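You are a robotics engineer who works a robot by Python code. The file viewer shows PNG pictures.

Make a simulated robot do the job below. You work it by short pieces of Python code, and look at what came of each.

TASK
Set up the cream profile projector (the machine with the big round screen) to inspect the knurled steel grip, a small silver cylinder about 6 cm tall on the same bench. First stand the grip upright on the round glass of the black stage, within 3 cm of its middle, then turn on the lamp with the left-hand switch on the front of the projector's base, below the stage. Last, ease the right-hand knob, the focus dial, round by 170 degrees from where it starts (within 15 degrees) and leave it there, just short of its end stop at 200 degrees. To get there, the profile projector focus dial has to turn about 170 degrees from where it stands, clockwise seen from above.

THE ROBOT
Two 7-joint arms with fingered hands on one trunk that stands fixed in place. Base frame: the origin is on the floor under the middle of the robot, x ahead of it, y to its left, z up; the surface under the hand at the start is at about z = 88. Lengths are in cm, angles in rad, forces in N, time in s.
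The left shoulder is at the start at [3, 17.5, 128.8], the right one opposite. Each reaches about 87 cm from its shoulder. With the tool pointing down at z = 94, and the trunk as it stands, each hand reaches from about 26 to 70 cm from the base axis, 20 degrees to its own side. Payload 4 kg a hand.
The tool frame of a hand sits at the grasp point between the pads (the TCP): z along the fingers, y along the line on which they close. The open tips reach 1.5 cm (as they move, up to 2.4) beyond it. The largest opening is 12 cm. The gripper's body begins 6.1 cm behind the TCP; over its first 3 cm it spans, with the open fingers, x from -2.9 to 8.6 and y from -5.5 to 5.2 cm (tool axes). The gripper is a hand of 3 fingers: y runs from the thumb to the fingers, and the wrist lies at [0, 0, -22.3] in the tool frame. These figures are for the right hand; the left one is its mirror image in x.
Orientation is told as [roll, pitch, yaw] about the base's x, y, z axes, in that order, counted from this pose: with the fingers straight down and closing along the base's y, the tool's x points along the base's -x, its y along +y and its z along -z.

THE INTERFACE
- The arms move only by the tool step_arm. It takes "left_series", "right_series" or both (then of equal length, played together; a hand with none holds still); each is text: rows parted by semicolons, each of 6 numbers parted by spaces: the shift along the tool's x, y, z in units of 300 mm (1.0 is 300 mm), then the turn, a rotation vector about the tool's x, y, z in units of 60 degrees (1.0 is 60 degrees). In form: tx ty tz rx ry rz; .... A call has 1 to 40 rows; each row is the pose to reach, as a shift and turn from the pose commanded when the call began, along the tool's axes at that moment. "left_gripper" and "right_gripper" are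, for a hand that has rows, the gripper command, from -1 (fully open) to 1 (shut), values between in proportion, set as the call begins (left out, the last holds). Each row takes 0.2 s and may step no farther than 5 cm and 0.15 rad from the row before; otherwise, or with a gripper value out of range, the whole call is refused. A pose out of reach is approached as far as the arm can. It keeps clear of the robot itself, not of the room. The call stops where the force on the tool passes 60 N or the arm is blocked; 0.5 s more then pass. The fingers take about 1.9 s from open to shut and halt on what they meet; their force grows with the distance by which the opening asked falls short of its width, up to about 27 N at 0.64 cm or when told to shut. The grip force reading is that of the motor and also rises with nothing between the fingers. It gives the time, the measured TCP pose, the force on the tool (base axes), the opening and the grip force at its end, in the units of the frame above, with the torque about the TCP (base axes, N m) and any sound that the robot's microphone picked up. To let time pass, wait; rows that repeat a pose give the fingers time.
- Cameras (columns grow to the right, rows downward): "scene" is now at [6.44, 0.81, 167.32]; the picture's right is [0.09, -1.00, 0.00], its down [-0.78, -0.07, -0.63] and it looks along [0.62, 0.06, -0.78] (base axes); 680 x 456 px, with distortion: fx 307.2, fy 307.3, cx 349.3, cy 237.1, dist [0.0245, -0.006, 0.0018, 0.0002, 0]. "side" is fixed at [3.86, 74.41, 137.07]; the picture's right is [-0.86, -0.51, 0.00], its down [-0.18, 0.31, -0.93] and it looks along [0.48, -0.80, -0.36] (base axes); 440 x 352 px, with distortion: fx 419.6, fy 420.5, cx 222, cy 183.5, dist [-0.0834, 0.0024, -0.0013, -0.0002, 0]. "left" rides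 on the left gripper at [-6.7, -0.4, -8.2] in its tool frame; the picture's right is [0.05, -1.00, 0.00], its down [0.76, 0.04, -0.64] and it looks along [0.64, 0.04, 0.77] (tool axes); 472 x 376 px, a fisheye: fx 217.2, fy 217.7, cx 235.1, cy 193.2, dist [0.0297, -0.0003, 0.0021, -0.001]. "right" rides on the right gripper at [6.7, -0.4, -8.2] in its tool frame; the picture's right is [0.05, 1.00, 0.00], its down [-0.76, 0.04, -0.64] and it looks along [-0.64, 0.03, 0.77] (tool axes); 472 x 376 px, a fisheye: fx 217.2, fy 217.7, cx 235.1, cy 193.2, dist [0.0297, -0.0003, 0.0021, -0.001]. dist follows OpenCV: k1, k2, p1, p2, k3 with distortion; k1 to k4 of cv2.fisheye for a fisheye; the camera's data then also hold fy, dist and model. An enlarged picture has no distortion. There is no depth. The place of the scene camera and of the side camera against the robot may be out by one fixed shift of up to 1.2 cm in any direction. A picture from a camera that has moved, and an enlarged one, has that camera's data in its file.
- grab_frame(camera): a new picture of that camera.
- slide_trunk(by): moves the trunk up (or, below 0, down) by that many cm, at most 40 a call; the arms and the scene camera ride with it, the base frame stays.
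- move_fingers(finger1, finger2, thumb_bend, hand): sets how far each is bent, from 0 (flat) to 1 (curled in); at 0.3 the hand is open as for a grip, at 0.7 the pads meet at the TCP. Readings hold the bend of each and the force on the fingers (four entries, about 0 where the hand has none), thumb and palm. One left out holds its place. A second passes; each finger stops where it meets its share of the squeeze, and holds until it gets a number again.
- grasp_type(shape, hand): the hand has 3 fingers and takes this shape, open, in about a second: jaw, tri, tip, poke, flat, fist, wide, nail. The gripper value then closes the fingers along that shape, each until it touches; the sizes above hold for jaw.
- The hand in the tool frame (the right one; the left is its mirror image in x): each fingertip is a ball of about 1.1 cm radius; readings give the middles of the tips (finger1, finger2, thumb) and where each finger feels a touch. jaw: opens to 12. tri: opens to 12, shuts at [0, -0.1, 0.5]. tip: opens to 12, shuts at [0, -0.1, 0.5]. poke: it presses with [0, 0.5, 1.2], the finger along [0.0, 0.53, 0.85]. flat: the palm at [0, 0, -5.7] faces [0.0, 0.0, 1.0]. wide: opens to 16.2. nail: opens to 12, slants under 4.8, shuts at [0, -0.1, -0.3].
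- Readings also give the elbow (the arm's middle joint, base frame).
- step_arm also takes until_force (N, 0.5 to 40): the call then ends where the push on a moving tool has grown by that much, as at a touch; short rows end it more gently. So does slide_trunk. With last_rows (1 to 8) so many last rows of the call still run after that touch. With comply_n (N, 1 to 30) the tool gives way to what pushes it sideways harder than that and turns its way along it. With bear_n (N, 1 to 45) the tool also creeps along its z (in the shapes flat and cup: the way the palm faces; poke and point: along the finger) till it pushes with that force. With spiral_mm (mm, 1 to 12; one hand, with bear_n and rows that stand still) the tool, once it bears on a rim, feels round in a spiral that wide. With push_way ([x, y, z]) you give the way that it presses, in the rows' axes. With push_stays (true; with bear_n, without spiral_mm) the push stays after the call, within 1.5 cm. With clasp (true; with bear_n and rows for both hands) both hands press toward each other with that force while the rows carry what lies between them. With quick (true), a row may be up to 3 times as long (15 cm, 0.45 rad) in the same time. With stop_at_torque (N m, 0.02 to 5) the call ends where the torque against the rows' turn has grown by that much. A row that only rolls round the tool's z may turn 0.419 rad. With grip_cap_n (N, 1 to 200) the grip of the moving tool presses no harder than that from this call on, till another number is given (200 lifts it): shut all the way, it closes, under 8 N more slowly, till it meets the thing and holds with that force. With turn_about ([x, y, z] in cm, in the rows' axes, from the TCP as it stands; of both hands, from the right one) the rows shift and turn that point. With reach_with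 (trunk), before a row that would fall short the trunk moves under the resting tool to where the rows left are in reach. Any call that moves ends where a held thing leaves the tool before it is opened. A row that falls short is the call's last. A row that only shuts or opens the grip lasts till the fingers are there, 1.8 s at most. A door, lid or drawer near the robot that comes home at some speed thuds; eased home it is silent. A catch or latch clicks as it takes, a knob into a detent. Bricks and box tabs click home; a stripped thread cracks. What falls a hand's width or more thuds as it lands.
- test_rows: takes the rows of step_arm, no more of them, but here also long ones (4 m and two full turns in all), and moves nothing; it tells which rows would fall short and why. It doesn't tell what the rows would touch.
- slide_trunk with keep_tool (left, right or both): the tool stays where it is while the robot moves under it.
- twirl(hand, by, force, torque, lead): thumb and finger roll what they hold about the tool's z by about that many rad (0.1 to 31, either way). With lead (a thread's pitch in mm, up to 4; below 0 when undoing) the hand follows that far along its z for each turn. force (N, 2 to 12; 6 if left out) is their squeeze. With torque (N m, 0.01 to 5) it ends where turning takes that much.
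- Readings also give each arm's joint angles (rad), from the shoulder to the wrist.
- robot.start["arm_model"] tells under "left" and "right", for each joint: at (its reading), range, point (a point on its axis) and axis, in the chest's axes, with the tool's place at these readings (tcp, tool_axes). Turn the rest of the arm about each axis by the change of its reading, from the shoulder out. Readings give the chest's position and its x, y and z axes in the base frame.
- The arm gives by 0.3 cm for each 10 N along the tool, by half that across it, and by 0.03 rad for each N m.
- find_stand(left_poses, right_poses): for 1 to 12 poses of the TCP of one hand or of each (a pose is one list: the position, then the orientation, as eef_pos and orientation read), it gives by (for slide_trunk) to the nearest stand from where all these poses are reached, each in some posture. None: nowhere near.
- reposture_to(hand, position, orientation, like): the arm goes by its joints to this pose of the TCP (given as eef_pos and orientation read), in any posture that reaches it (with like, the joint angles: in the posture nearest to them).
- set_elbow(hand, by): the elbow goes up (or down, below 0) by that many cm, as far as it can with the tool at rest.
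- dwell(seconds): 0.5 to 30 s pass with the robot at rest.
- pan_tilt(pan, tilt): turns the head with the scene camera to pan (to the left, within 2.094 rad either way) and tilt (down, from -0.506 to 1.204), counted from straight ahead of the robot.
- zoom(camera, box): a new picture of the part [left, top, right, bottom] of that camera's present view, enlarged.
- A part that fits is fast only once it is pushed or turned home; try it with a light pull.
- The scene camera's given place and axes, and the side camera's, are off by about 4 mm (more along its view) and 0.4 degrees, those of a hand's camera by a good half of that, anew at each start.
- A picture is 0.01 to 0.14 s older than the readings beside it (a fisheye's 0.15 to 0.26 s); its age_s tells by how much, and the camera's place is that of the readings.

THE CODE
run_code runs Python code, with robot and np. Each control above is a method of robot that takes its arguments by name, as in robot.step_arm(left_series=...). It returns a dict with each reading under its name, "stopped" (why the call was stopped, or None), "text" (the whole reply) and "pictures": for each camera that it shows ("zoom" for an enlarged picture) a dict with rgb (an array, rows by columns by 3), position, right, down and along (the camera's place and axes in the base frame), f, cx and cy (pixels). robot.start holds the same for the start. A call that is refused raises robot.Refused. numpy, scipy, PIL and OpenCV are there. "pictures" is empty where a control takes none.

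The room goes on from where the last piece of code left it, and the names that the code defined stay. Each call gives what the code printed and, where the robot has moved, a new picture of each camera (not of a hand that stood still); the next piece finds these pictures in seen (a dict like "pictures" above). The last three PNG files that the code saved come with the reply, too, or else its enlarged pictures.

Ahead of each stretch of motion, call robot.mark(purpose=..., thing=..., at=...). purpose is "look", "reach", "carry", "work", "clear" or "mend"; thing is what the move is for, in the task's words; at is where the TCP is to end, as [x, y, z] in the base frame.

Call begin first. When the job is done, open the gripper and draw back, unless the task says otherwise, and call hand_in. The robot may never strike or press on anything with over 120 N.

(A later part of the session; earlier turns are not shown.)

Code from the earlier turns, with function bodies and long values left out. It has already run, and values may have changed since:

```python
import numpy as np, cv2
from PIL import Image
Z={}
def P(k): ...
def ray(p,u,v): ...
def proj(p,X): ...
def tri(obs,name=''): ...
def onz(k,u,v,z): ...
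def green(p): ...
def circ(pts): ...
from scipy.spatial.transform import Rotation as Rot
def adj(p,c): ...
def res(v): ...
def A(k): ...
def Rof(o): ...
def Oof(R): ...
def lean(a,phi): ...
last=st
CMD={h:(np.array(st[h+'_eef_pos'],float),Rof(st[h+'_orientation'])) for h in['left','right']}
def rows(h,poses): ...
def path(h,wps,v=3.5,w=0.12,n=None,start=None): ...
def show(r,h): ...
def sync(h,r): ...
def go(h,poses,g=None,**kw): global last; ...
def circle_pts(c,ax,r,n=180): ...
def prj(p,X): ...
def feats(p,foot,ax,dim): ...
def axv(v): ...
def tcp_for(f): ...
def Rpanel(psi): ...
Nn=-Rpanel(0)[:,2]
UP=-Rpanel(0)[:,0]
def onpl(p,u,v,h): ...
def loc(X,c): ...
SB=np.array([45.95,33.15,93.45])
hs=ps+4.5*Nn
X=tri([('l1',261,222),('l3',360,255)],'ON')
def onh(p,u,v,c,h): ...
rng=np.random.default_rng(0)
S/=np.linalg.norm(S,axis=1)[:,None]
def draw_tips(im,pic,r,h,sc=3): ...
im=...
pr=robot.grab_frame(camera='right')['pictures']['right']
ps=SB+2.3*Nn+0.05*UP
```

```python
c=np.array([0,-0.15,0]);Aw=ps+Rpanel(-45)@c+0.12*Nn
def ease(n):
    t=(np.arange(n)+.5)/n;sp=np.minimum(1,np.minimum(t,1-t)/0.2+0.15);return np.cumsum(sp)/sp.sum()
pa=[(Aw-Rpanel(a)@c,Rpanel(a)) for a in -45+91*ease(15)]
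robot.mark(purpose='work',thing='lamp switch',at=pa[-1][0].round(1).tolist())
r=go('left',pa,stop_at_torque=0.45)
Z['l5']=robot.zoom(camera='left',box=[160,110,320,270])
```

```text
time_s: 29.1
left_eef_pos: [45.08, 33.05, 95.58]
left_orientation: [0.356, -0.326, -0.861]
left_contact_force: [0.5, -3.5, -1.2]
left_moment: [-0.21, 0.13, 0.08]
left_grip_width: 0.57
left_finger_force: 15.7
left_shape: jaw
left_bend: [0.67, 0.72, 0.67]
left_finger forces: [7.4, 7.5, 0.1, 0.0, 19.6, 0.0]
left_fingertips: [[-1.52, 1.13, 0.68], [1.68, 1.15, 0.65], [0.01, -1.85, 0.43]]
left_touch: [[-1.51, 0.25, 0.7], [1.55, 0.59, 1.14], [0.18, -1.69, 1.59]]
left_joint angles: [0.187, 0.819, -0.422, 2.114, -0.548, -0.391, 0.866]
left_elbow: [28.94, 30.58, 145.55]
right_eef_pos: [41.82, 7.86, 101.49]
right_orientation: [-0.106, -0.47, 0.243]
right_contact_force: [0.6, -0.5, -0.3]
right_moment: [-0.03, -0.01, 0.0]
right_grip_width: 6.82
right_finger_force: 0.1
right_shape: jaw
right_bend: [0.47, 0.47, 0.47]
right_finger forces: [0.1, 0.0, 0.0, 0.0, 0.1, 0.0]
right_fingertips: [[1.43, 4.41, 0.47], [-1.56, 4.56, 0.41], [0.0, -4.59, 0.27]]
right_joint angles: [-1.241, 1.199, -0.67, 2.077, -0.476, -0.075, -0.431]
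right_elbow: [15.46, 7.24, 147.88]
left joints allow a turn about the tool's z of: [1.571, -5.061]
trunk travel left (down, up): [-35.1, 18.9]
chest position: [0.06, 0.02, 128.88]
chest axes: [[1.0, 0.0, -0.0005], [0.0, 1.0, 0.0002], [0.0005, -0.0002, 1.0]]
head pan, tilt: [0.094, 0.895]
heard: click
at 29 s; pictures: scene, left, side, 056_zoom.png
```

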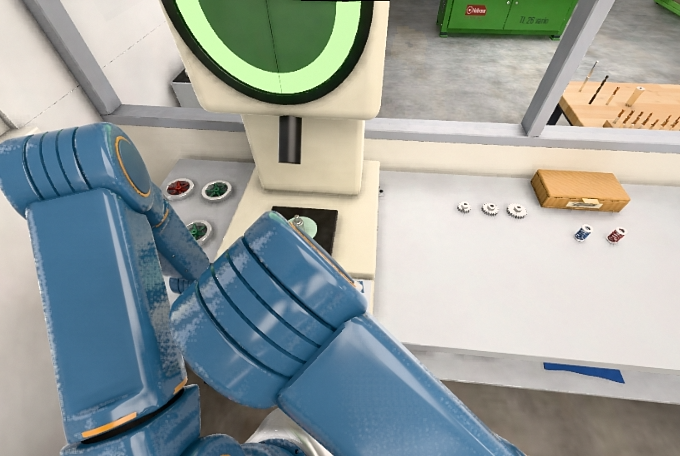

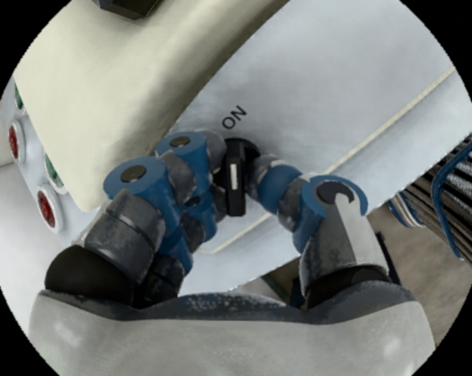

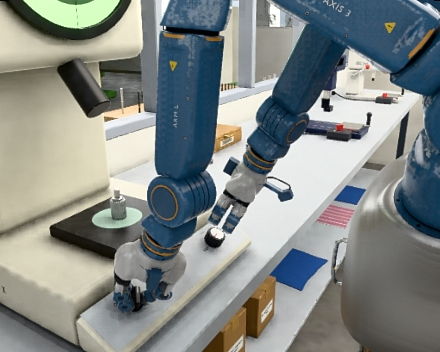

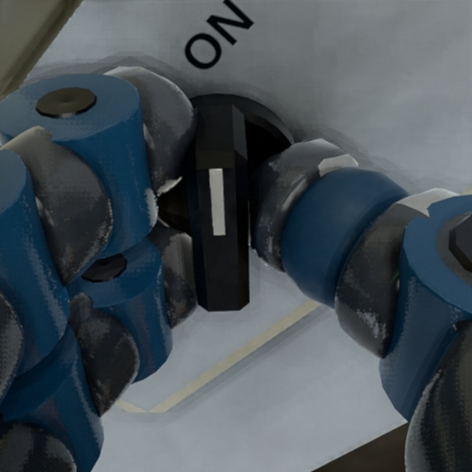

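```python
p0,Rn=CMD['left'];endL=np.array([41,41,112.])
robot.mark(purpose='clear',thing='lamp switch',at=endL.tolist())
r=go('left',[(p0,Rn)],g=0.42)
r=go('left',path('left',[(p0+4.5*Nn,Rn),(endL,lean(12,-20))],v=3))
Z['r6']=robot.zoom(camera='right',box=[180,65,300,165])
Z['d12']=robot.zoom(camera='side',box=[110,278,165,322])
def redpts(p):
    im=p['rgb'].astype(int);m=(im[...,0]-im[...,1]>70)&(im[...,0]-im[...,2]>70)
    v,u=np.nonzero(m);return np.c_[u,v]
def face(p,seed):
    im=p['rgb'].astype(int);m=((im.max(2)>110)).astype(np.uint8)
    n,lab=cv2.connectedComponents(m);mm=(lab==lab[seed[1],seed[0]]).astype(np.uint8)
    cs,_=cv2.findContours(mm,cv2.RETR_EXTERNAL,cv2.CHAIN_APPROX_NONE);return max(cs,key=cv2.contourArea)[:,0,:]
DB=np.array([45.95,8.07,93.45])
def dial(p,seed,h):
    f=np.array([loc(onh(p,u,v,DB,h),DB) for u,v in face(p,seed)]);c=circ(f)
    rp=np.array([loc(onh(p,u,v,DB,h),DB)[:2] for u,v in redpts(p)]);m=rp.mean(0)
    d=np.linalg.svd(rp-m,full_matrices=False)[2][0];d*=np.sign(d@(m-c[0]))
    return c,round(np.degrees(np.arctan2(*(m-c[0]))),1),round(np.degrees(np.arctan2(*d)),1)
for h in[2.4,2.7,3.0]:
    print(h,'r6',dial(P('r6'),(200,285),h),'\n   r1',dial(P('r1'),(335,232),h),'\n   s2',dial(A('s2'),(195,210),h))
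```

```text
time_s: 30.5
left_eef_pos: [45.07, 33.1, 95.55]
left_orientation: [0.355, -0.326, -0.861]
left_contact_force: [-0.1, -0.9, -0.9]
left_mean force: [-0.14, -0.45, 0.32]
left_moment: [0.05, 0.02, 0.03]
left_grip_width: 3.4
left_finger_force: 0.0
left_shape: jaw
left_bend: [0.58, 0.59, 0.59]
left_finger forces: [0.0, 0.0, 0.0, 0.1, 0.0, 0.1]
left_fingertips: [[-1.49, 2.79, 0.5], [1.47, 2.79, 0.53], [0.0, -2.95, 0.43]]
left_joint angles: [0.187, 0.819, -0.422, 2.114, -0.548, -0.391, 0.864]
left_elbow: [28.94, 30.58, 145.55]
right_eef_pos: [41.81, 7.89, 101.49]
right_orientation: [-0.106, -0.47, 0.243]
right_contact_force: [-0.7, 0.6, 0.1]
right_mean force: [0.09, -0.03, 0.19]
right_moment: [-0.03, 0.0, 0.01]
right_grip_width: 6.82
right_finger_force: 0.0
right_shape: jaw
right_bend: [0.47, 0.47, 0.47]
right_finger forces: [0.0, 0.1, 0.0, 0.1, 0.1, 0.0]
right_fingertips: [[1.43, 4.41, 0.47], [-1.56, 4.56, 0.41], [0.0, -4.59, 0.27]]
right_joint angles: [-1.241, 1.199, -0.67, 2.077, -0.476, -0.075, -0.431]
right_elbow: [15.46, 7.24, 147.88]
left joints allow a turn about the tool's z of: [1.745, -5.061]
trunk travel left (down, up): [-35.0, 19.0]
chest position: [0.06, 0.06, 128.88]
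chest axes: [[1.0, 0.0, -0.0004], [0.0, 1.0, -0.0001], [0.0004, 0.0001, 1.0]]
head pan, tilt: [0.094, 0.895]
time_s: 32.8
left_eef_pos: [40.98, 40.89, 112.2]
left_orientation: [0.001, -0.212, -0.348]
left_contact_force: [0.7, 0.1, 0.5]
left_moment: [0.01, 0.0, 0.0]
left_grip_width: 3.4
left_finger_force: 0.1
left_shape: jaw
left_bend: [0.58, 0.59, 0.59]
left_finger forces: [0.1, 0.0, 0.1, 0.1, 0.0, 0.0]
left_fingertips: [[-1.49, 2.79, 0.5], [1.47, 2.79, 0.53], [0.0, -2.95, 0.43]]
left_joint angles: [0.691, 0.332, 0.136, 1.941, -0.307, 0.572, 0.852]
left_elbow: [14.25, 35.77, 154.21]
right_eef_pos: [41.8, 7.88, 101.49]
right_orientation: [-0.106, -0.47, 0.243]
right_contact_force: [-0.9, 0.1, -0.5]
right_moment: [0.01, 0.0, 0.05]
right_grip_width: 6.82
right_finger_force: 0.1
right_shape: jaw
right_bend: [0.47, 0.47, 0.47]
right_finger forces: [0.1, 0.1, 0.0, 0.1, 0.0, 0.0]
right_fingertips: [[1.43, 4.41, 0.47], [-1.56, 4.56, 0.41], [0.0, -4.59, 0.27]]
right_joint angles: [-1.241, 1.199, -0.67, 2.077, -0.476, -0.075, -0.431]
right_elbow: [15.46, 7.24, 147.88]
left joints allow a turn about the tool's z of: [4.538, -3.142]
trunk travel left (down, up): [-35.0, 19.0]
chest position: [0.04, 0.06, 128.88]
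chest axes: [[1.0, 0.0, -0.0003], [0.0, 1.0, -0.0001], [0.0003, 0.0001, 1.0]]
head pan, tilt: [0.094, 0.895]
2.4 r6 ((array([ 0.13, -0.15]), np.float64(1.49), np.float64(0.011)), np.float64(-99.5), np.float64(-99.8)) 
   r1 ((array([-0.26, -0.51]), np.float64(1.51), np.float64(0.021)), np.float64(-101.8), np.float64(-100.1)) 
   s2 ((array([-0.06,  0.13]), np.float64(1.48), np.float64(0.015)), np.float64(-100.4), np.float64(-100.1))
2.7 r6 ((array([ 0.17, -0.28]), np.float64(1.46), np.float64(0.011)), np.float64(-99.2), np.float64(-99.8)) 
   r1 ((array([-0.12, -0.35]), np.float64(1.5), np.float64(0.02)), np.float64(-101.6), np.float64(-100.1)) 
   s2 ((array([-0.04,  0.13]), np.float64(1.47), np.float64(0.015)), np.float64(-100.7), np.float64(-100.1))
3.0 r6 ((array([ 0.21, -0.4 ]), np.float64(1.43), np.float64(0.011)), np.float64(-99.5), np.float64(-99.8)) 
   r1 ((array([ 0.01, -0.19]), np.float64(1.48), np.float64(0.02)), np.float64(-101.6), np.float64(-100.1)) 
   s2 ((array([-0.01,  0.12]), np.float64(1.47), np.float64(0.015)), np.float64(-100.2), np.float64(-100.1))
at 33 s; pictures: scene, left, side, 060_zoom.png, 061_zoom.png
```

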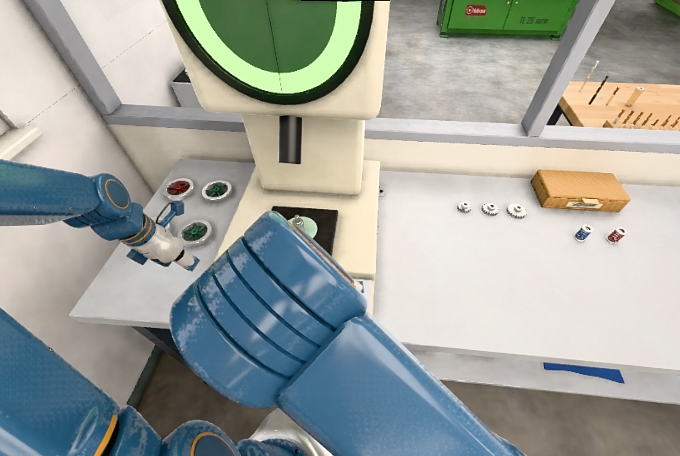

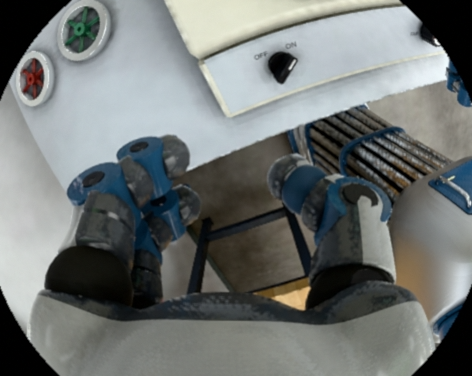

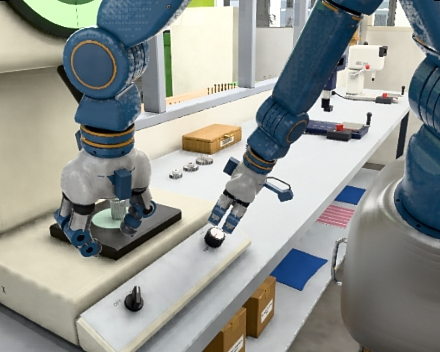

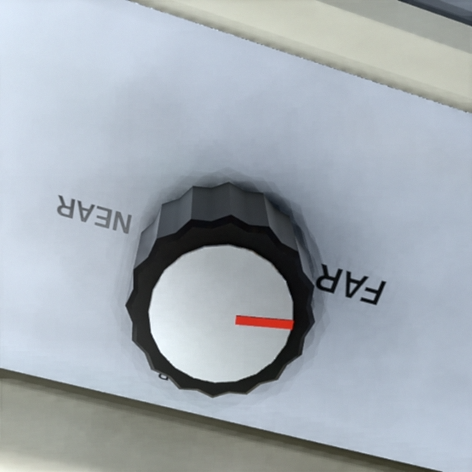

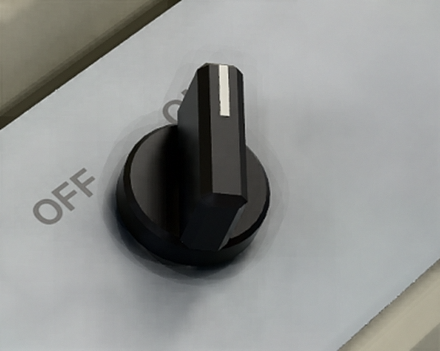

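```python
RT=np.array([0,-1.,0])
DC=DB+0.1*RT-0.12*UP
pd=DC+2.2*Nn
t=robot.test_rows(right_series=rows('right',[(pd,Rpanel(a)) for a in[-12,20,50,80,110,140,165]]))['text'];print(t)
if 'every row is in reach' in t:
    robot.mark(purpose='reach',thing='focus dial',at=pd.round(1).tolist())
    r=go('right',path('right',[(pd,Rpanel(-12))],v=1.7))
    r=go('right',[(pd,Rpanel(-12))],g=1,grip_cap_n=18)
    Z['r7']=robot.zoom(camera='right',box=[160,110,320,270])
```

```text
every row is in reach
right fingertips at the last pose, as now bent (base frame): [[47.4, 4.1, 96.0], [44.8, 3.2, 94.8], [43.9, 12.4, 94.4]]
time_s: 34.4
left_eef_pos: [41.01, 40.88, 112.19]
left_orientation: [0.003, -0.212, -0.348]
left_contact_force: [-0.1, 0.3, 0.2]
left_moment: [0.04, -0.02, 0.02]
left_grip_width: 3.4
left_finger_force: 0.1
left_shape: jaw
left_bend: [0.58, 0.59, 0.59]
left_finger forces: [0.0, 0.1, 0.0, 0.1, 0.0, 0.1]
left_fingertips: [[-1.49, 2.79, 0.5], [1.47, 2.79, 0.53], [0.0, -2.95, 0.43]]
left_joint angles: [0.689, 0.332, 0.136, 1.941, -0.307, 0.569, 0.852]
left_elbow: [14.25, 35.77, 154.21]
right_eef_pos: [44.75, 7.88, 95.25]
right_orientation: [-0.106, -0.47, 0.243]
right_contact_force: [-0.9, 0.2, -0.5]
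right_moment: [0.02, -0.04, 0.01]
right_grip_width: 6.82
right_finger_force: 0.0
right_shape: jaw
right_bend: [0.47, 0.47, 0.47]
right_finger forces: [0.0, 0.0, 0.0, 0.1, 0.0, 0.0]
right_fingertips: [[1.43, 4.41, 0.47], [-1.56, 4.56, 0.41], [0.0, -4.59, 0.27]]
right_joint angles: [-1.136, 1.391, -0.656, 1.92, -0.457, -0.138, -0.422]
right_elbow: [18.68, 9.0, 141.92]
right joints allow a turn about the tool's z of: [6.283, -1.571]
trunk travel left (down, up): [-35.0, 19.0]
chest position: [0.04, 0.05, 128.88]
chest axes: [[1.0, 0.0, -0.0003], [0.0, 1.0, 0.0], [0.0003, 0.0, 1.0]]
head pan, tilt: [0.094, 0.895]
time_s: 36.8
left_eef_pos: [41.03, 40.89, 112.17]
left_orientation: [0.003, -0.212, -0.348]
left_contact_force: [0.5, 0.4, -0.1]
left_mean force: [0.14, -0.07, -0.08]
left_moment: [0.05, 0.04, -0.01]
left_grip_width: 3.4
left_finger_force: 0.1
left_shape: jaw
left_bend: [0.58, 0.59, 0.59]
left_finger forces: [0.0, 0.0, 0.0, 0.0, 0.0, 0.0]
left_fingertips: [[-1.49, 2.79, 0.5], [1.47, 2.79, 0.53], [0.0, -2.95, 0.43]]
left_joint angles: [0.689, 0.332, 0.136, 1.941, -0.307, 0.571, 0.852]
left_elbow: [14.25, 35.77, 154.21]
right_eef_pos: [44.82, 7.87, 95.28]
right_orientation: [-0.111, -0.471, 0.239]
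right_contact_force: [1.4, -0.2, 0.3]
right_mean force: [-0.15, 0.0, 0.14]
right_moment: [0.01, -0.04, 0.05]
right_grip_width: 3.18
right_finger_force: 18.2
right_shape: jaw
right_bend: [0.63, 0.61, 0.58]
right_finger forces: [4.6, 6.3, 0.0, 0.1, 12.4, 0.1]
right_fingertips: [[1.61, 2.21, 0.36], [-1.59, 2.45, 0.36], [-0.06, -2.78, 0.37]]
right_touch: [[1.15, 1.58, 0.45], [-1.14, 1.71, 0.36], [0.02, -1.89, 0.29]]
right_joint angles: [-1.14, 1.395, -0.656, 1.916, -0.454, -0.126, -0.419]
right_elbow: [18.92, 8.96, 141.63]
right joints allow a turn about the tool's z of: [6.283, -1.571]
trunk travel left (down, up): [-35.0, 19.0]
chest position: [0.06, 0.07, 128.88]
chest axes: [[1.0, 0.0, -0.0005], [0.0, 1.0, -0.0001], [0.0005, 0.0001, 1.0]]
head pan, tilt: [0.094, 0.895]
at 37 s; pictures: scene, right, side, 066_zoom.png
```

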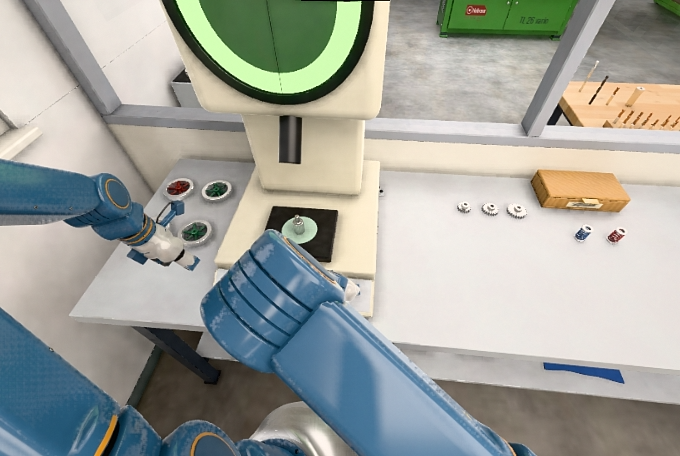

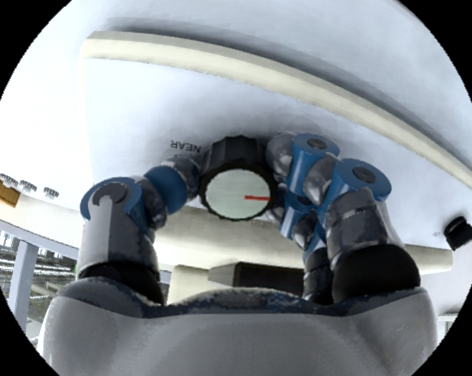

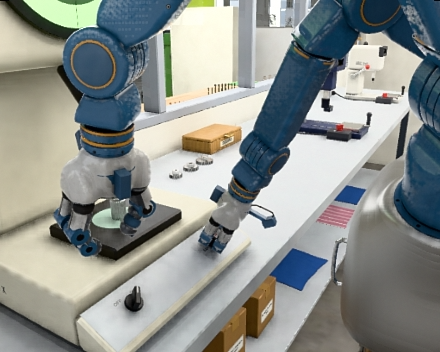

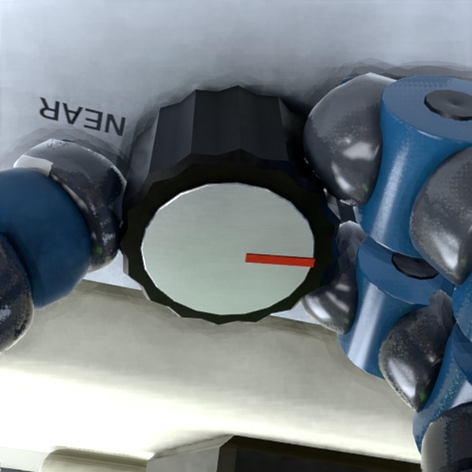

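```python
c1=circ(np.array(last['right_fingertips']))[0];c2=circ(np.array(last['right_touch']))[0];print(c1,c2)
print(dial(P('r7'),(200,250),2.7))
c=np.r_[(c1+c2)/2,0];Aw=pd+Rpanel(-12)@c
pa=[(Aw-Rpanel(a)@c,Rpanel(a)) for a in -12+170*ease(28)]
robot.mark(purpose='work',thing='focus dial',at=pa[-1][0].round(1).tolist())
r=go('right',pa,stop_at_torque=0.5)
Z['r8']=robot.zoom(camera='right',box=[160,110,320,270])
print(dial(P('r8'),(200,250),2.7))
```

```text
[-0.16  0.03] [-0.08  0.06]
((array([-0.03, -0.07]), np.float64(1.44), np.float64(0.125)), np.float64(-97.8), np.float64(-99.5))
time_s: 42.9
left_eef_pos: [41.11, 40.94, 112.04]
left_orientation: [0.003, -0.212, -0.348]
left_contact_force: [0.1, -0.8, 0.5]
left_moment: [0.0, -0.01, -0.01]
left_grip_width: 3.4
left_finger_force: 0.1
left_shape: jaw
left_bend: [0.58, 0.59, 0.59]
left_finger forces: [0.1, 0.1, 0.1, 0.0, 0.1, 0.0]
left_fingertips: [[-1.49, 2.79, 0.5], [1.47, 2.79, 0.53], [0.0, -2.95, 0.43]]
left_joint angles: [0.689, 0.332, 0.136, 1.941, -0.307, 0.569, 0.852]
left_elbow: [14.25, 35.77, 154.21]
right_eef_pos: [45.09, 8.08, 95.51]
right_orientation: [0.198, 0.448, -2.71]
right_contact_force: [4.0, 0.7, 0.4]
right_moment: [-0.06, -0.03, -0.01]
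right_grip_width: 3.1
right_finger_force: 17.7
right_shape: jaw
right_bend: [0.63, 0.61, 0.58]
right_finger forces: [9.7, 10.3, 0.0, 0.0, 15.2, 0.0]
right_fingertips: [[1.64, 2.09, 0.38], [-1.5, 2.39, 0.46], [-0.06, -2.78, 0.37]]
right_touch: [[1.12, 1.5, 0.37], [-1.17, 1.65, 0.39], [0.01, -1.91, 0.27]]
right_joint angles: [-0.923, 1.267, -0.415, 1.911, 0.977, -0.225, 0.935]
right_elbow: [24.01, 3.83, 143.71]
right joints allow a turn about the tool's z of: [3.491, -4.712]
trunk travel left (down, up): [-35.0, 19.0]
chest position: [0.1, 0.06, 128.88]
chest axes: [[1.0, 0.0, -0.0008], [0.0, 1.0, -0.0001], [0.0008, 0.0001, 1.0]]
head pan, tilt: [0.094, 0.895]
((array([0.12, 0.46]), np.float64(1.39), np.float64(0.19)), np.float64(73.3), np.float64(71.1))
at 43 s; pictures: scene, right, side, 069_zoom.png
```

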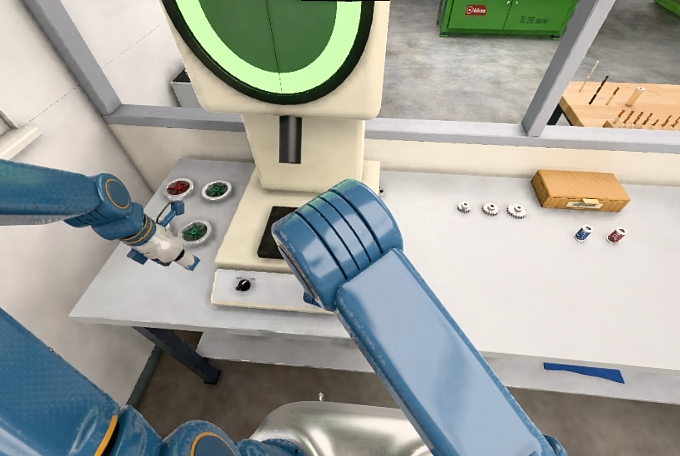

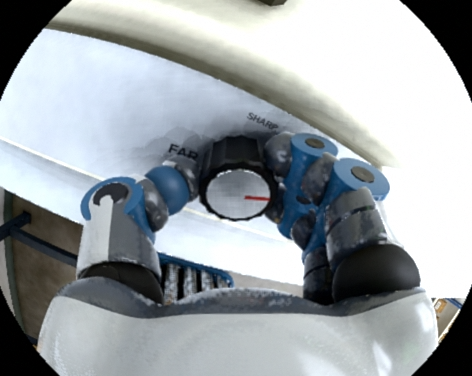

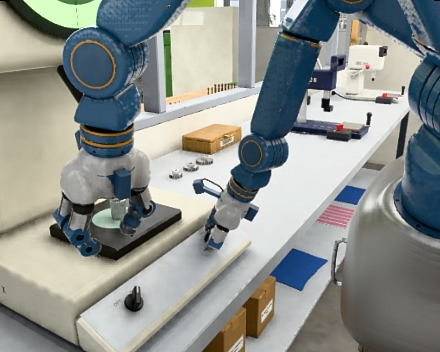

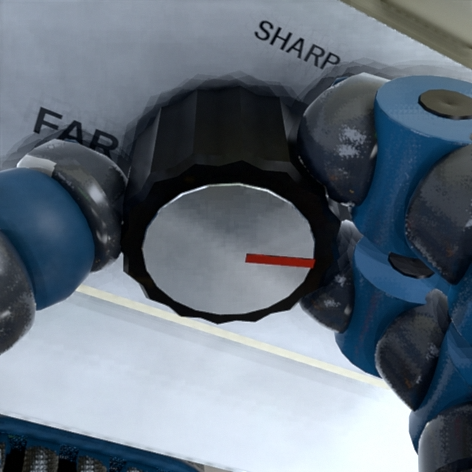

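```python
p0,Rn=CMD['right'];endR=np.array([41,-9,113.])
pa=path('right',[(p0+5*Nn,Rn),(endR,lean(14,10)@Rot.from_euler('z',135,degrees=True).as_matrix())],v=3)
t=robot.test_rows(right_series=rows('right',pa))['text'];print(t)
if 'every row is in reach' in t:
    robot.mark(purpose='clear',thing='focus dial',at=endR.tolist())
    r=go('right',[(p0,Rn)],g=0.0)
    r=go('right',pa)
    Z['s9']=robot.zoom(camera='scene',box=[200,180,420,330])
    Z['s10']=robot.zoom(camera='scene',box=[310,260,410,330])
    Z['d13']=robot.zoom(camera='side',box=[30,170,260,330])
```

```text
every row is in reach
right fingertips at the last pose, as now bent (base frame): [[43.7, -8.9, 113.2], [42.3, -11.6, 112.7], [38.9, -7.4, 112.2]]
time_s: 44.3
left_eef_pos: [41.07, 40.94, 112.06]
left_orientation: [0.003, -0.212, -0.348]
left_contact_force: [-0.6, 0.0, 0.3]
left_mean force: [-0.02, 0.0, 0.1]
left_moment: [0.04, -0.03, 0.03]
left_grip_width: 3.4
left_finger_force: 0.0
left_shape: jaw
left_bend: [0.58, 0.59, 0.59]
left_finger forces: [0.0, 0.1, 0.0, 0.0, 0.0, 0.1]
left_fingertips: [[-1.49, 2.79, 0.5], [1.47, 2.79, 0.53], [0.0, -2.95, 0.43]]
left_joint angles: [0.689, 0.332, 0.136, 1.941, -0.307, 0.571, 0.852]
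left_elbow: [14.25, 35.77, 154.21]
right_eef_pos: [45.04, 8.05, 95.38]
right_orientation: [0.196, 0.447, -2.706]
right_contact_force: [-0.3, 0.6, -0.2]
right_mean force: [1.47, 0.24, 0.56]
right_moment: [-0.02, -0.03, -0.02]
right_grip_width: 5.99
right_finger_force: 0.0
right_shape: jaw
right_bend: [0.5, 0.5, 0.5]
right_finger forces: [0.0, 0.0, 0.0, 0.0, 0.0, 0.1]
right_fingertips: [[1.53, 4.15, 0.37], [-1.54, 4.02, 0.54], [0.06, -4.23, 0.34]]
right_joint angles: [-0.922, 1.267, -0.412, 1.911, 0.974, -0.223, 0.934]
right_elbow: [24.01, 3.83, 143.71]
right joints allow a turn about the tool's z of: [3.491, -4.712]
trunk travel left (down, up): [-35.0, 19.0]
chest position: [0.04, 0.06, 128.88]
chest axes: [[1.0, 0.0, -0.0003], [0.0, 1.0, -0.0001], [0.0003, 0.0001, 1.0]]
head pan, tilt: [0.094, 0.895]
time_s: 47.3
left_eef_pos: [41.06, 40.92, 112.07]
left_orientation: [0.003, -0.213, -0.349]
left_contact_force: [0.2, 0.2, -0.4]
left_moment: [-0.01, 0.0, 0.0]
left_grip_width: 3.4
left_finger_force: 0.1
left_shape: jaw
left_bend: [0.58, 0.59, 0.59]
left_finger forces: [0.1, 0.1, 0.1, 0.0, 0.1, 0.0]
left_fingertips: [[-1.49, 2.79, 0.5], [1.47, 2.79, 0.53], [0.0, -2.95, 0.43]]
left_joint angles: [0.689, 0.332, 0.136, 1.941, -0.307, 0.571, 0.852]
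left_elbow: [14.25, 35.77, 154.21]
right_eef_pos: [41.05, -8.96, 113.05]
right_orientation: [0.172, 0.172, -2.16]
right_contact_force: [-0.3, -0.8, 0.2]
right_moment: [0.02, 0.01, 0.0]
right_grip_width: 5.99
right_finger_force: 0.0
right_shape: jaw
right_bend: [0.5, 0.5, 0.5]
right_finger forces: [0.1, 0.1, 0.0, 0.0, 0.0, 0.0]
right_fingertips: [[1.53, 4.15, 0.37], [-1.54, 4.02, 0.54], [0.06, -4.23, 0.34]]
right_joint angles: [-1.061, 0.649, -0.953, 2.251, 0.508, 0.346, 0.356]
right_elbow: [16.09, -9.55, 158.42]
right joints allow a turn about the tool's z of: [3.316, -4.712]
trunk travel left (down, up): [-35.0, 19.0]
chest position: [0.04, 0.04, 128.88]
chest axes: [[1.0, 0.0, -0.0003], [0.0, 1.0, 0.0001], [0.0003, -0.0001, 1.0]]
head pan, tilt: [0.094, 0.895]
at 47 s; pictures: scene, right, side, 074_zoom.png, 075_zoom.png, 076_zoom.png
```

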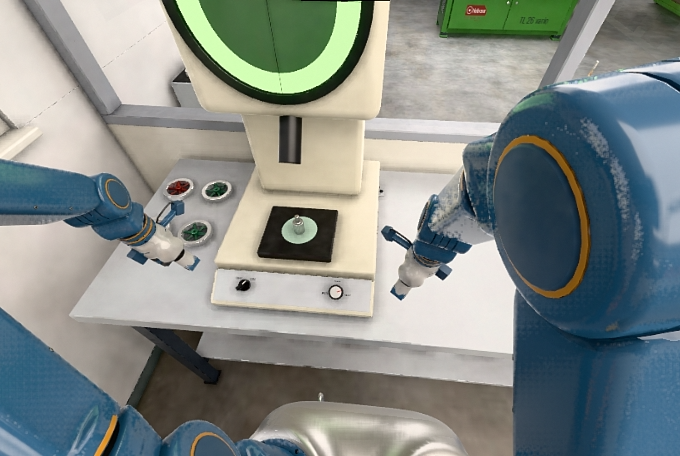

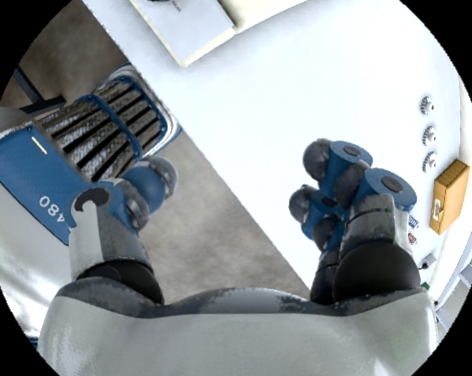

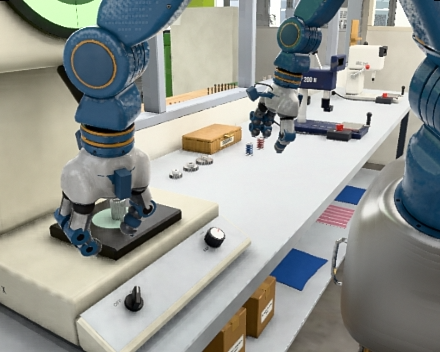

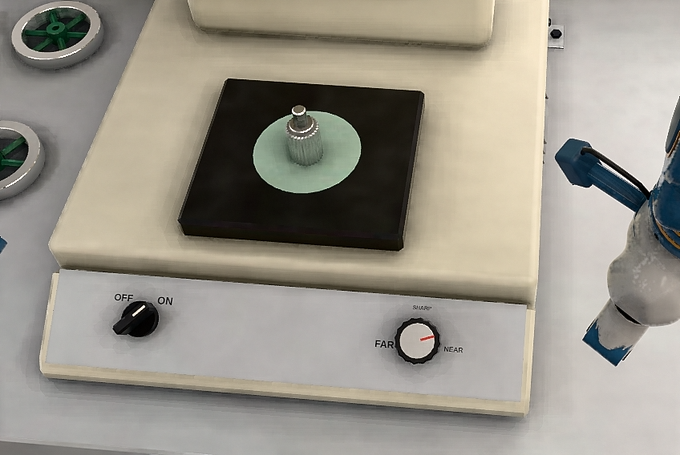

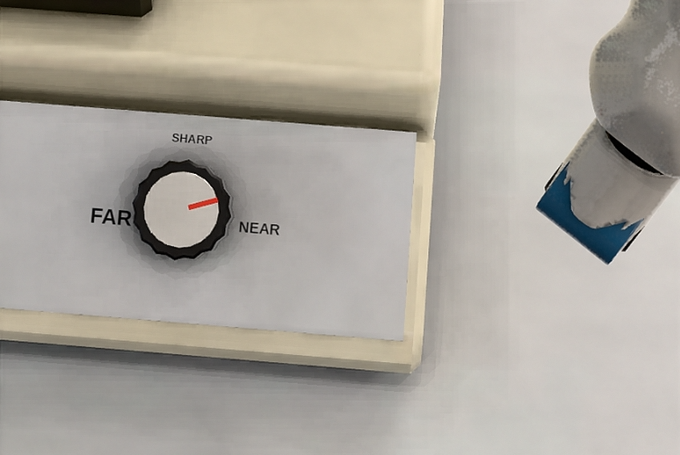

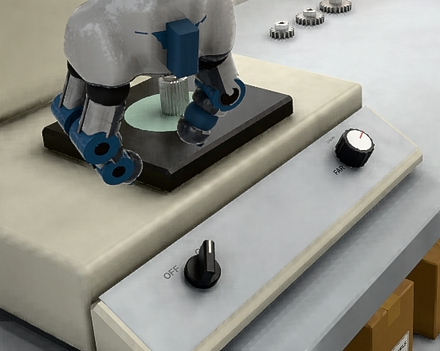

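```python
a0=dial(A('s2'),(195,210),2.7);a1=dial(A('s10'),(165,210),2.7);print(a0,a1,a1[2]-a0[2])
gc=circ(np.array([onz(A('s1'),u,v,100.7) for u,v in green(P('s1'))[::4]]))[0]
gtp=onz(A('s9'),298,110,106.85);print(gc,gtp,np.linalg.norm(gtp[:2]-gc))
```

```text
((array([-0.04,  0.13]), np.float64(1.47), np.float64(0.015)), np.float64(-100.7), np.float64(-100.1)) ((array([-0.03,  0.13]), np.float64(1.47), np.float64(0.014)), np.float64(71.0), np.float64(70.5)) 170.6
[61.06 20.21] [ 60.48049108  20.06363346 106.85      ] 0.5977070784554176
at 47 s; pictures: none, as the robot has not moved
```

Request:
hand_in()

```text
Handed in.
```

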